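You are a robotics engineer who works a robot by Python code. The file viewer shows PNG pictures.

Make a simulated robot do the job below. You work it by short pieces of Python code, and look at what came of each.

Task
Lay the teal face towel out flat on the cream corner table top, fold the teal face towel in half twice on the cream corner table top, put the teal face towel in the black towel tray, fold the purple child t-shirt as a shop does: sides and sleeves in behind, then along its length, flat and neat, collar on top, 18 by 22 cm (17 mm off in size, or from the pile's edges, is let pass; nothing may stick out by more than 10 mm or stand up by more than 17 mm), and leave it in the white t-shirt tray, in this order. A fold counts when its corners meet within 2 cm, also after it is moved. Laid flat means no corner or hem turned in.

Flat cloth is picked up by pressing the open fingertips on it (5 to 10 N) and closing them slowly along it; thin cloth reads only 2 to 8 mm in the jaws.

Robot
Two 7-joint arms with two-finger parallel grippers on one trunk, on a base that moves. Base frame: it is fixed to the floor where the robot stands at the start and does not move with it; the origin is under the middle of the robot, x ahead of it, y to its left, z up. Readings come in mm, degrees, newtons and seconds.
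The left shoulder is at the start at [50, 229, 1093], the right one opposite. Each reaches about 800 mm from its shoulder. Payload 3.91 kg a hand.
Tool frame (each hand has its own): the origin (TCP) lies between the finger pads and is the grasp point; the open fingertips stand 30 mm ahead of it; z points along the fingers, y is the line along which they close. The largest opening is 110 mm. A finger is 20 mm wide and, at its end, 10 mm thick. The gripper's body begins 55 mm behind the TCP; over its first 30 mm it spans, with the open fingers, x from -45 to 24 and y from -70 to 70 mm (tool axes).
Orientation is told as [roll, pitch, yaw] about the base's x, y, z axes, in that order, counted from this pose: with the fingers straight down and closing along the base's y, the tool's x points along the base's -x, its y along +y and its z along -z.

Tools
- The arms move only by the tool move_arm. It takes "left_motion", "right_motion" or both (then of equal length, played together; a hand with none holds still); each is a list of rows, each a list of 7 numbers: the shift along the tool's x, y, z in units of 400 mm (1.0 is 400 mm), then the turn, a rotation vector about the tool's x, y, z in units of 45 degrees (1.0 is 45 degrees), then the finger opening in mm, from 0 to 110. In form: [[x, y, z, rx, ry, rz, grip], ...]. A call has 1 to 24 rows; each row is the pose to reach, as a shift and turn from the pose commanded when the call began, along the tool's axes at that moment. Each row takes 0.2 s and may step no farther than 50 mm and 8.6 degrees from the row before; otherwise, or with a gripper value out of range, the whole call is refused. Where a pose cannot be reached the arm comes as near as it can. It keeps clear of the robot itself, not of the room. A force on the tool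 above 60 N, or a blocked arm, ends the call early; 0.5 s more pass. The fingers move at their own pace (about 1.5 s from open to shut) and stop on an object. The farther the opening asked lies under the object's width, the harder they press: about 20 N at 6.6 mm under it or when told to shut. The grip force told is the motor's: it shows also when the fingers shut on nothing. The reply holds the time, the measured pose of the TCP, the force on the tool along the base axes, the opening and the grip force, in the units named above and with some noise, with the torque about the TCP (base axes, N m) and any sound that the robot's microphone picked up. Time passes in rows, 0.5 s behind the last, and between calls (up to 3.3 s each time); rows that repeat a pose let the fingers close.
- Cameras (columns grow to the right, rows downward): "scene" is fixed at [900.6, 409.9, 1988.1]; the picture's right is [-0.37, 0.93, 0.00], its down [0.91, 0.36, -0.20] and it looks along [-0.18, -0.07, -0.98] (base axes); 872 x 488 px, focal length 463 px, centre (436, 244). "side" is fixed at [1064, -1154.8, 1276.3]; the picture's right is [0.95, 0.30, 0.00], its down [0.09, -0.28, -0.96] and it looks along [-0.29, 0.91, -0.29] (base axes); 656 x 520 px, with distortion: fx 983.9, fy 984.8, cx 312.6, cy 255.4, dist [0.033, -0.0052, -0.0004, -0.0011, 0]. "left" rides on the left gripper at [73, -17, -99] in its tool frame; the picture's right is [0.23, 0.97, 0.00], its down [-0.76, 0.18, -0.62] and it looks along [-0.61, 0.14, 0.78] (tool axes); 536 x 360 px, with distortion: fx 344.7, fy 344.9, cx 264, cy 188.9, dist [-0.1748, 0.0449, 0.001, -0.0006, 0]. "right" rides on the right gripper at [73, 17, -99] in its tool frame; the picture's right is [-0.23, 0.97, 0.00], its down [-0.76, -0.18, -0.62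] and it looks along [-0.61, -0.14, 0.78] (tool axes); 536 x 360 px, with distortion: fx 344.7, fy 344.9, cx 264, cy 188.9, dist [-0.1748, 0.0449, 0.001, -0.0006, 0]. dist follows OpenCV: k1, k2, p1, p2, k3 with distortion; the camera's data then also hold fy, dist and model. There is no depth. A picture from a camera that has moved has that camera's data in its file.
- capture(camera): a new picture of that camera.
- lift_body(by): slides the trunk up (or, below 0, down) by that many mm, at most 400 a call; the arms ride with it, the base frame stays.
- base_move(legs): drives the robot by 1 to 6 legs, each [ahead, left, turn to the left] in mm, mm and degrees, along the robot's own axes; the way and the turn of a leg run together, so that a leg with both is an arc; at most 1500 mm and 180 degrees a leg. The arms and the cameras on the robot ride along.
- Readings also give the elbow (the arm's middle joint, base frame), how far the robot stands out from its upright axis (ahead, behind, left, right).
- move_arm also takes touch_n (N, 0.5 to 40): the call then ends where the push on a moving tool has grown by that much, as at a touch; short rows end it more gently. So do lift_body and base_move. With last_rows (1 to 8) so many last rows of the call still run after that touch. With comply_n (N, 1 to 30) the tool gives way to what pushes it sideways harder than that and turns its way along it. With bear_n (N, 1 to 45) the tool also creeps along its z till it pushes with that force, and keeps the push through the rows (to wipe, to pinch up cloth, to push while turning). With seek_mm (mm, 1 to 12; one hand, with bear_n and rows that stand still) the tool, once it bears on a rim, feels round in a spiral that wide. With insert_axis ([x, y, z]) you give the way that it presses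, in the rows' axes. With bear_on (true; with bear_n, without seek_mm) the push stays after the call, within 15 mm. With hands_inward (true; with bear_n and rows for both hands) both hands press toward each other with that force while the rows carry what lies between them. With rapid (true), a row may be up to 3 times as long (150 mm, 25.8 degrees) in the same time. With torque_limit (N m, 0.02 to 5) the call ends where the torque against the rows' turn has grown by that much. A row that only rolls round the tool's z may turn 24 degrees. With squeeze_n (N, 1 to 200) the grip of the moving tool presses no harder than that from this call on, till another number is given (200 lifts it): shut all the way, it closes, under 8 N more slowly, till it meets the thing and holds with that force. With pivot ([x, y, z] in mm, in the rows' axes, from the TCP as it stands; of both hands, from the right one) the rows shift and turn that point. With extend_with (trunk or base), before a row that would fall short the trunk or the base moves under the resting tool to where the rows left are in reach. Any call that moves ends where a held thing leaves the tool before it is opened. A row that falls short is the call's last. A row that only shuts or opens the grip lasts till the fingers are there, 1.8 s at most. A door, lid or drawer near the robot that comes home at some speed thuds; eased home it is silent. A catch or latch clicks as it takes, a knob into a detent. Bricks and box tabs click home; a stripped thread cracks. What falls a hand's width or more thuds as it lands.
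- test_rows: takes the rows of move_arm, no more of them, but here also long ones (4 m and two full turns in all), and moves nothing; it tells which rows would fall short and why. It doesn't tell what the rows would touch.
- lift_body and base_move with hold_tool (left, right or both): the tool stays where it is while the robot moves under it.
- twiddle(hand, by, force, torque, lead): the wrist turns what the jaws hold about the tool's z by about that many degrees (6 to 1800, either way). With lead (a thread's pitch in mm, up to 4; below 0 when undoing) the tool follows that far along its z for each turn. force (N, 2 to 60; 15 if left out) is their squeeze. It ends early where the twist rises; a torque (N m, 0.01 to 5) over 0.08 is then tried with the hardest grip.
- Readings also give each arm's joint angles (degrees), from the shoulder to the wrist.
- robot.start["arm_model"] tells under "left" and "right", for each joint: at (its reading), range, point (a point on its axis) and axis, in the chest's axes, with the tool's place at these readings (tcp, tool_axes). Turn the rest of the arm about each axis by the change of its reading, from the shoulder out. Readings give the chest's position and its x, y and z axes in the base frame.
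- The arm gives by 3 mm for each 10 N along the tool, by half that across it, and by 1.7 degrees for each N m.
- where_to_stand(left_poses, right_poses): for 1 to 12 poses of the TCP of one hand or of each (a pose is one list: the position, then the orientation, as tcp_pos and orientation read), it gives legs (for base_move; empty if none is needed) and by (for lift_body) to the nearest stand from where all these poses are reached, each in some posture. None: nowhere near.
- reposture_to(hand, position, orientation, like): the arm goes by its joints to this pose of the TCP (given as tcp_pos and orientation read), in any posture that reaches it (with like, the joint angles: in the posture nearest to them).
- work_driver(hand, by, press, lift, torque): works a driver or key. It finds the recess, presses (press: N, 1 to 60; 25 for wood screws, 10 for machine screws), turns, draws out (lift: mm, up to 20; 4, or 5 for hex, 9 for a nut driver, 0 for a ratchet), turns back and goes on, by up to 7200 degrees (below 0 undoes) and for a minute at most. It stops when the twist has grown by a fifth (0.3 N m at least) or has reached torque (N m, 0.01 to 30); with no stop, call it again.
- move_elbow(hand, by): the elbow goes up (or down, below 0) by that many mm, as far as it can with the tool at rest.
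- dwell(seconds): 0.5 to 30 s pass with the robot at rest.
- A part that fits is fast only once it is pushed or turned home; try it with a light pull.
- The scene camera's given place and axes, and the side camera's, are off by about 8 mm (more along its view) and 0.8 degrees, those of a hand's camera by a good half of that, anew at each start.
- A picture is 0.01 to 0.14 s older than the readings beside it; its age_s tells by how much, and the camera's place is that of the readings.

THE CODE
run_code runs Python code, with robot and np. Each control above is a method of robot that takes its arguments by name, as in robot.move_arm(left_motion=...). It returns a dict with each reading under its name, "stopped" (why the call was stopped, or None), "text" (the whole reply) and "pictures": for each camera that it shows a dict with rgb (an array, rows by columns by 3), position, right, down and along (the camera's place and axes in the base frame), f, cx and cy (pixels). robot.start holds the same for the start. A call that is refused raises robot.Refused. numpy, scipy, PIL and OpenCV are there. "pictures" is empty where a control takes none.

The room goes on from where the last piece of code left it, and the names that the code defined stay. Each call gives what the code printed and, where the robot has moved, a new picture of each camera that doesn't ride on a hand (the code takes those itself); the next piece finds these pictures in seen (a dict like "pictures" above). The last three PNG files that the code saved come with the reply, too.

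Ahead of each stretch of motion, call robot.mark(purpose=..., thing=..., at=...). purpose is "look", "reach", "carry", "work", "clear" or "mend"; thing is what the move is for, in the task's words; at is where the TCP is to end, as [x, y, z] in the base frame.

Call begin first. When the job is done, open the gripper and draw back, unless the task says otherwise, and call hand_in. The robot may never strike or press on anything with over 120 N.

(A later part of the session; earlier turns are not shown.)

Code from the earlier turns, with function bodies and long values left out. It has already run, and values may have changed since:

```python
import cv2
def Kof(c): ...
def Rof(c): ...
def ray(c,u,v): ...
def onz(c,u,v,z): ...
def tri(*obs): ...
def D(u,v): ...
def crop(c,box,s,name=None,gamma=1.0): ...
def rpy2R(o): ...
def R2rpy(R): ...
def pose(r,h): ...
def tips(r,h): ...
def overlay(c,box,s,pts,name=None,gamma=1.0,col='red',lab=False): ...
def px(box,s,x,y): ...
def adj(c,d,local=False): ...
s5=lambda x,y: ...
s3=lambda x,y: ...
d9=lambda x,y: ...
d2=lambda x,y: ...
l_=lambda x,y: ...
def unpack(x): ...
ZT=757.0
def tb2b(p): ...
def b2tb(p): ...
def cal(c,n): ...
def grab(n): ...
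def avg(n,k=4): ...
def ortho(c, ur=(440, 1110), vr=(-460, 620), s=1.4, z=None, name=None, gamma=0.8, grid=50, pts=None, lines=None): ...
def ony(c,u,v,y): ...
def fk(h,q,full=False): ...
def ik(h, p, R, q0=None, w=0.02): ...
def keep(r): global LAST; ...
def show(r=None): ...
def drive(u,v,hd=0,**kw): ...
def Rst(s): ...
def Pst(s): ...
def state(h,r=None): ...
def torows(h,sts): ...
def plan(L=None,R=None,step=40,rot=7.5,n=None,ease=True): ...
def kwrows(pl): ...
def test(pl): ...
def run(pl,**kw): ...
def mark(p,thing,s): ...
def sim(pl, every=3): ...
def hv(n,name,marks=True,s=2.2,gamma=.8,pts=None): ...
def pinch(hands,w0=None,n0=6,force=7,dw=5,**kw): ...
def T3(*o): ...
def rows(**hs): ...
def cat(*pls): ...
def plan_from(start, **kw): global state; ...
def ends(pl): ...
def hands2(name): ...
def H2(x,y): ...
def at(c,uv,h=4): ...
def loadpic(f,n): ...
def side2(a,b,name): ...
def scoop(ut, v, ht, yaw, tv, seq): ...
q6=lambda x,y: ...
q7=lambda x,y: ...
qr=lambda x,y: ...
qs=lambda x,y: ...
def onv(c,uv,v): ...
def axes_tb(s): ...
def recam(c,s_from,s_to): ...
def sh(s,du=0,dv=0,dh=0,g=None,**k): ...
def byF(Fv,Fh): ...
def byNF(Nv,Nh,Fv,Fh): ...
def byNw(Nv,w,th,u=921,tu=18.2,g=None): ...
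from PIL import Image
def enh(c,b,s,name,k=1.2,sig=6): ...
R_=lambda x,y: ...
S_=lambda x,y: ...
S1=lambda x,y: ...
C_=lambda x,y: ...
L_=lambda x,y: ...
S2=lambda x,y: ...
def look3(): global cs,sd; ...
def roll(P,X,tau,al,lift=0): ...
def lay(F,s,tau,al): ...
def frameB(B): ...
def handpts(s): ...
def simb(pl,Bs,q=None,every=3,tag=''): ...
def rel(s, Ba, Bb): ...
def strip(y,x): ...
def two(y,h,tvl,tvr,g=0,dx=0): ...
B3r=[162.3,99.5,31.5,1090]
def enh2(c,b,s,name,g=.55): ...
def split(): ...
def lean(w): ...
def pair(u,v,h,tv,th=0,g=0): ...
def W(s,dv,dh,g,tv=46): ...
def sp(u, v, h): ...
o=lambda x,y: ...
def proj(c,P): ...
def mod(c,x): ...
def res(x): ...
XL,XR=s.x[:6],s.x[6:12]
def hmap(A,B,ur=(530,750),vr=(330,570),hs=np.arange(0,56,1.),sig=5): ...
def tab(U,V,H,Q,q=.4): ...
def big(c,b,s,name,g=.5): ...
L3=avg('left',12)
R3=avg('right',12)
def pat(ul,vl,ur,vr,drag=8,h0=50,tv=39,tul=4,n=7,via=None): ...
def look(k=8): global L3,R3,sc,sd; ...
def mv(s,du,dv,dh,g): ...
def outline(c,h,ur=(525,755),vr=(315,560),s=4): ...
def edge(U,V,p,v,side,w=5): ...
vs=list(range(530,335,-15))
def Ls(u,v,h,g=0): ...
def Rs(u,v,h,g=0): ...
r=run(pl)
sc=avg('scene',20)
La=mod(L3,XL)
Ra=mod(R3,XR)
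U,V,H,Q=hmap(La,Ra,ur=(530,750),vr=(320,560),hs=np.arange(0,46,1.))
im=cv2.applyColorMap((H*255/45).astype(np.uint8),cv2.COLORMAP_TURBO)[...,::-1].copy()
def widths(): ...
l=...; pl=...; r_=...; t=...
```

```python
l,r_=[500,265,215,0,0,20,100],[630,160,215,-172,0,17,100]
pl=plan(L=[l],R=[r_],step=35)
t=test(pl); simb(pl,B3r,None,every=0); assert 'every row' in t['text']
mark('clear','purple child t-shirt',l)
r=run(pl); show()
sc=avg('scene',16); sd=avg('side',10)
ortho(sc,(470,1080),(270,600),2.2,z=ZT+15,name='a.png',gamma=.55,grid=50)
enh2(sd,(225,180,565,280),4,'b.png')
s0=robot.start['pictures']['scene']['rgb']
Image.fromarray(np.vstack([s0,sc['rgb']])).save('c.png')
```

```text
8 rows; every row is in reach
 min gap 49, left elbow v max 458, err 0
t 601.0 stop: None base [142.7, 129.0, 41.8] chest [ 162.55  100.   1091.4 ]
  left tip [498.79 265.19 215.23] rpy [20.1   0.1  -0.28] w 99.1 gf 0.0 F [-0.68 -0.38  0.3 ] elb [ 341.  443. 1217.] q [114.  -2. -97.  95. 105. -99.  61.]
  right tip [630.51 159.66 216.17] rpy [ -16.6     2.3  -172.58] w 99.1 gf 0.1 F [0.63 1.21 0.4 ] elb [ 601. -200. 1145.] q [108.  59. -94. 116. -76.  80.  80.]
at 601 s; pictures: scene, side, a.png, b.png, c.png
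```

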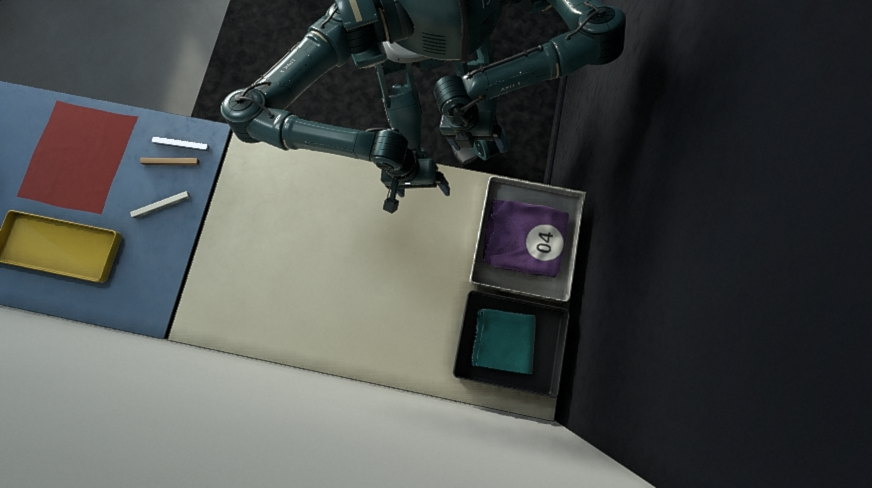

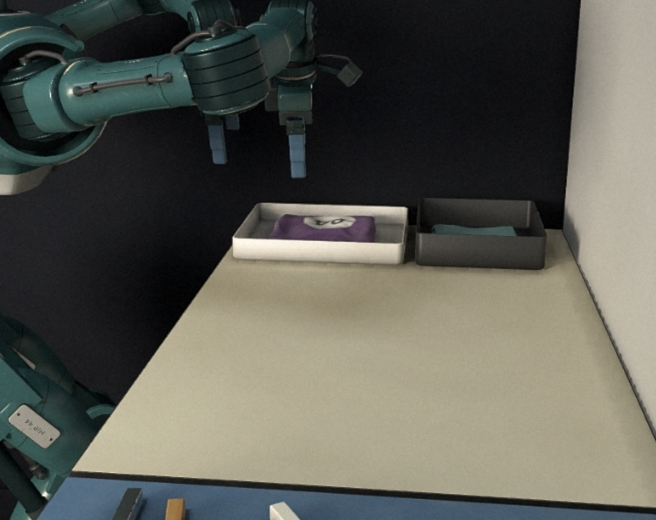

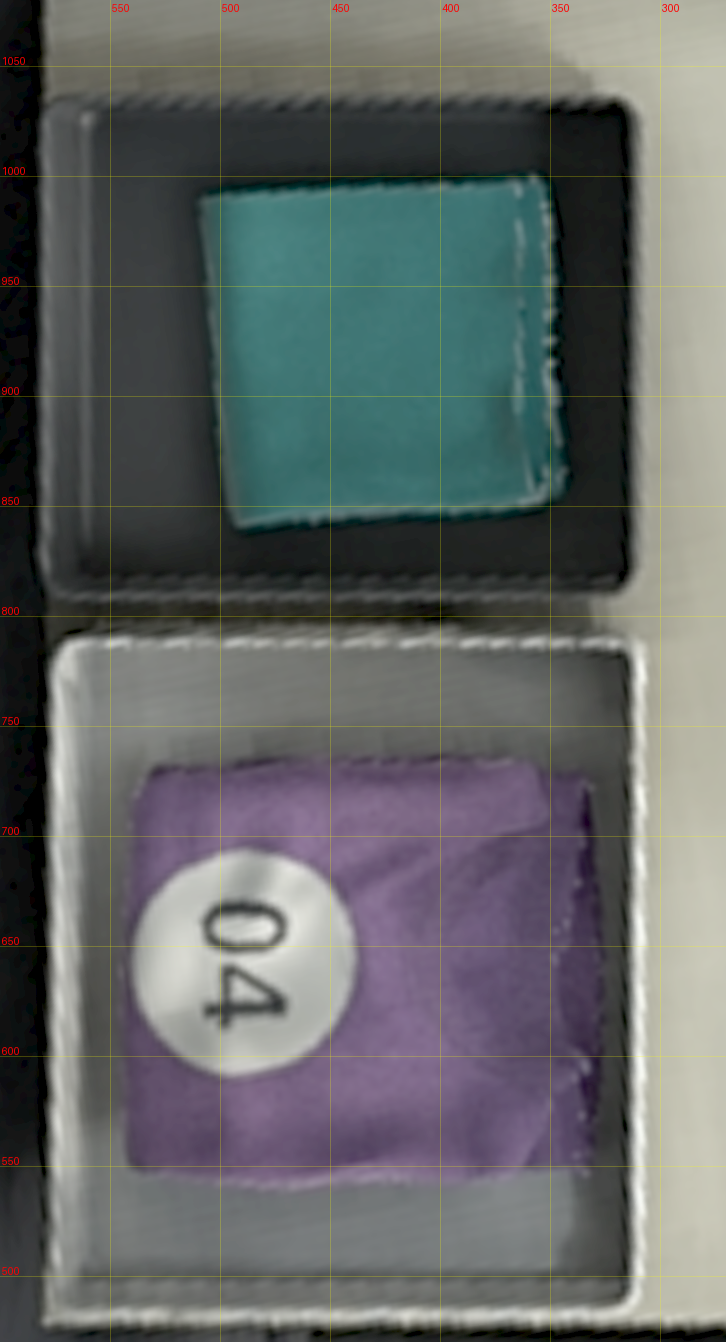

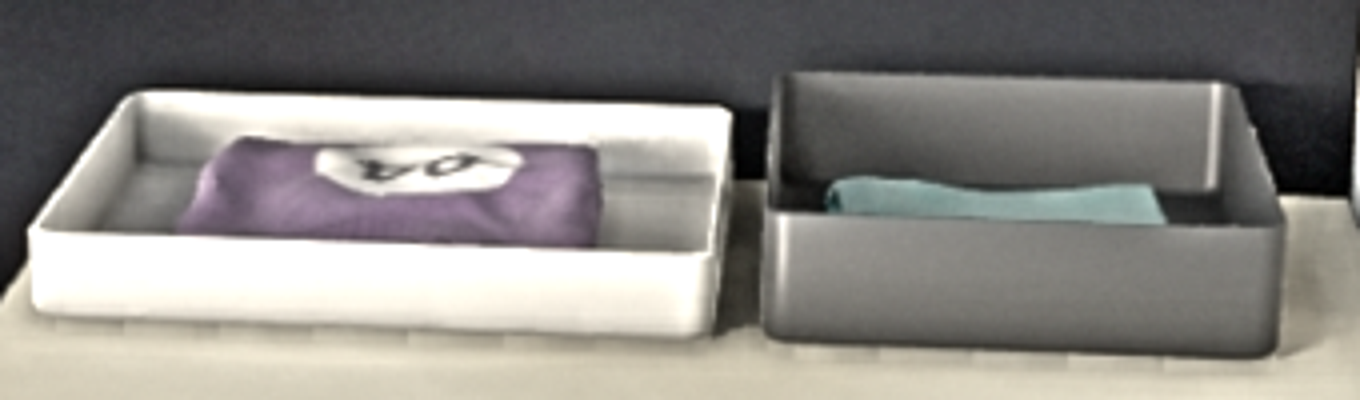

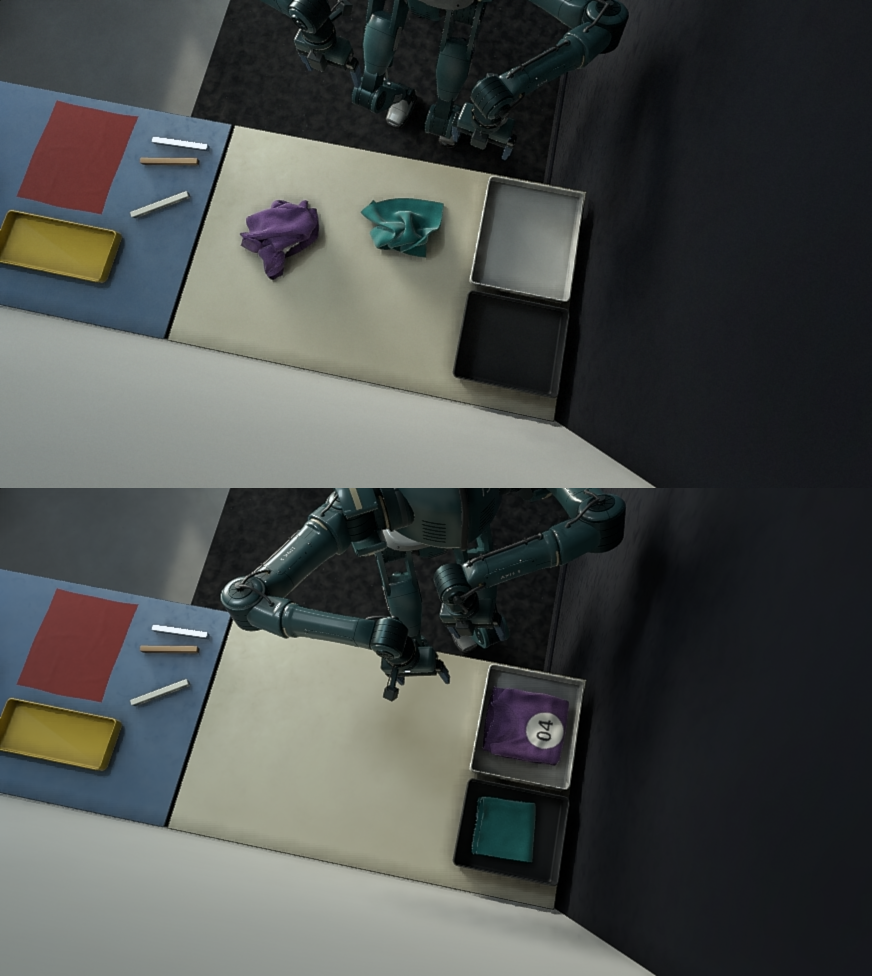

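Request:
hand_in()

```text
Handed in.
```

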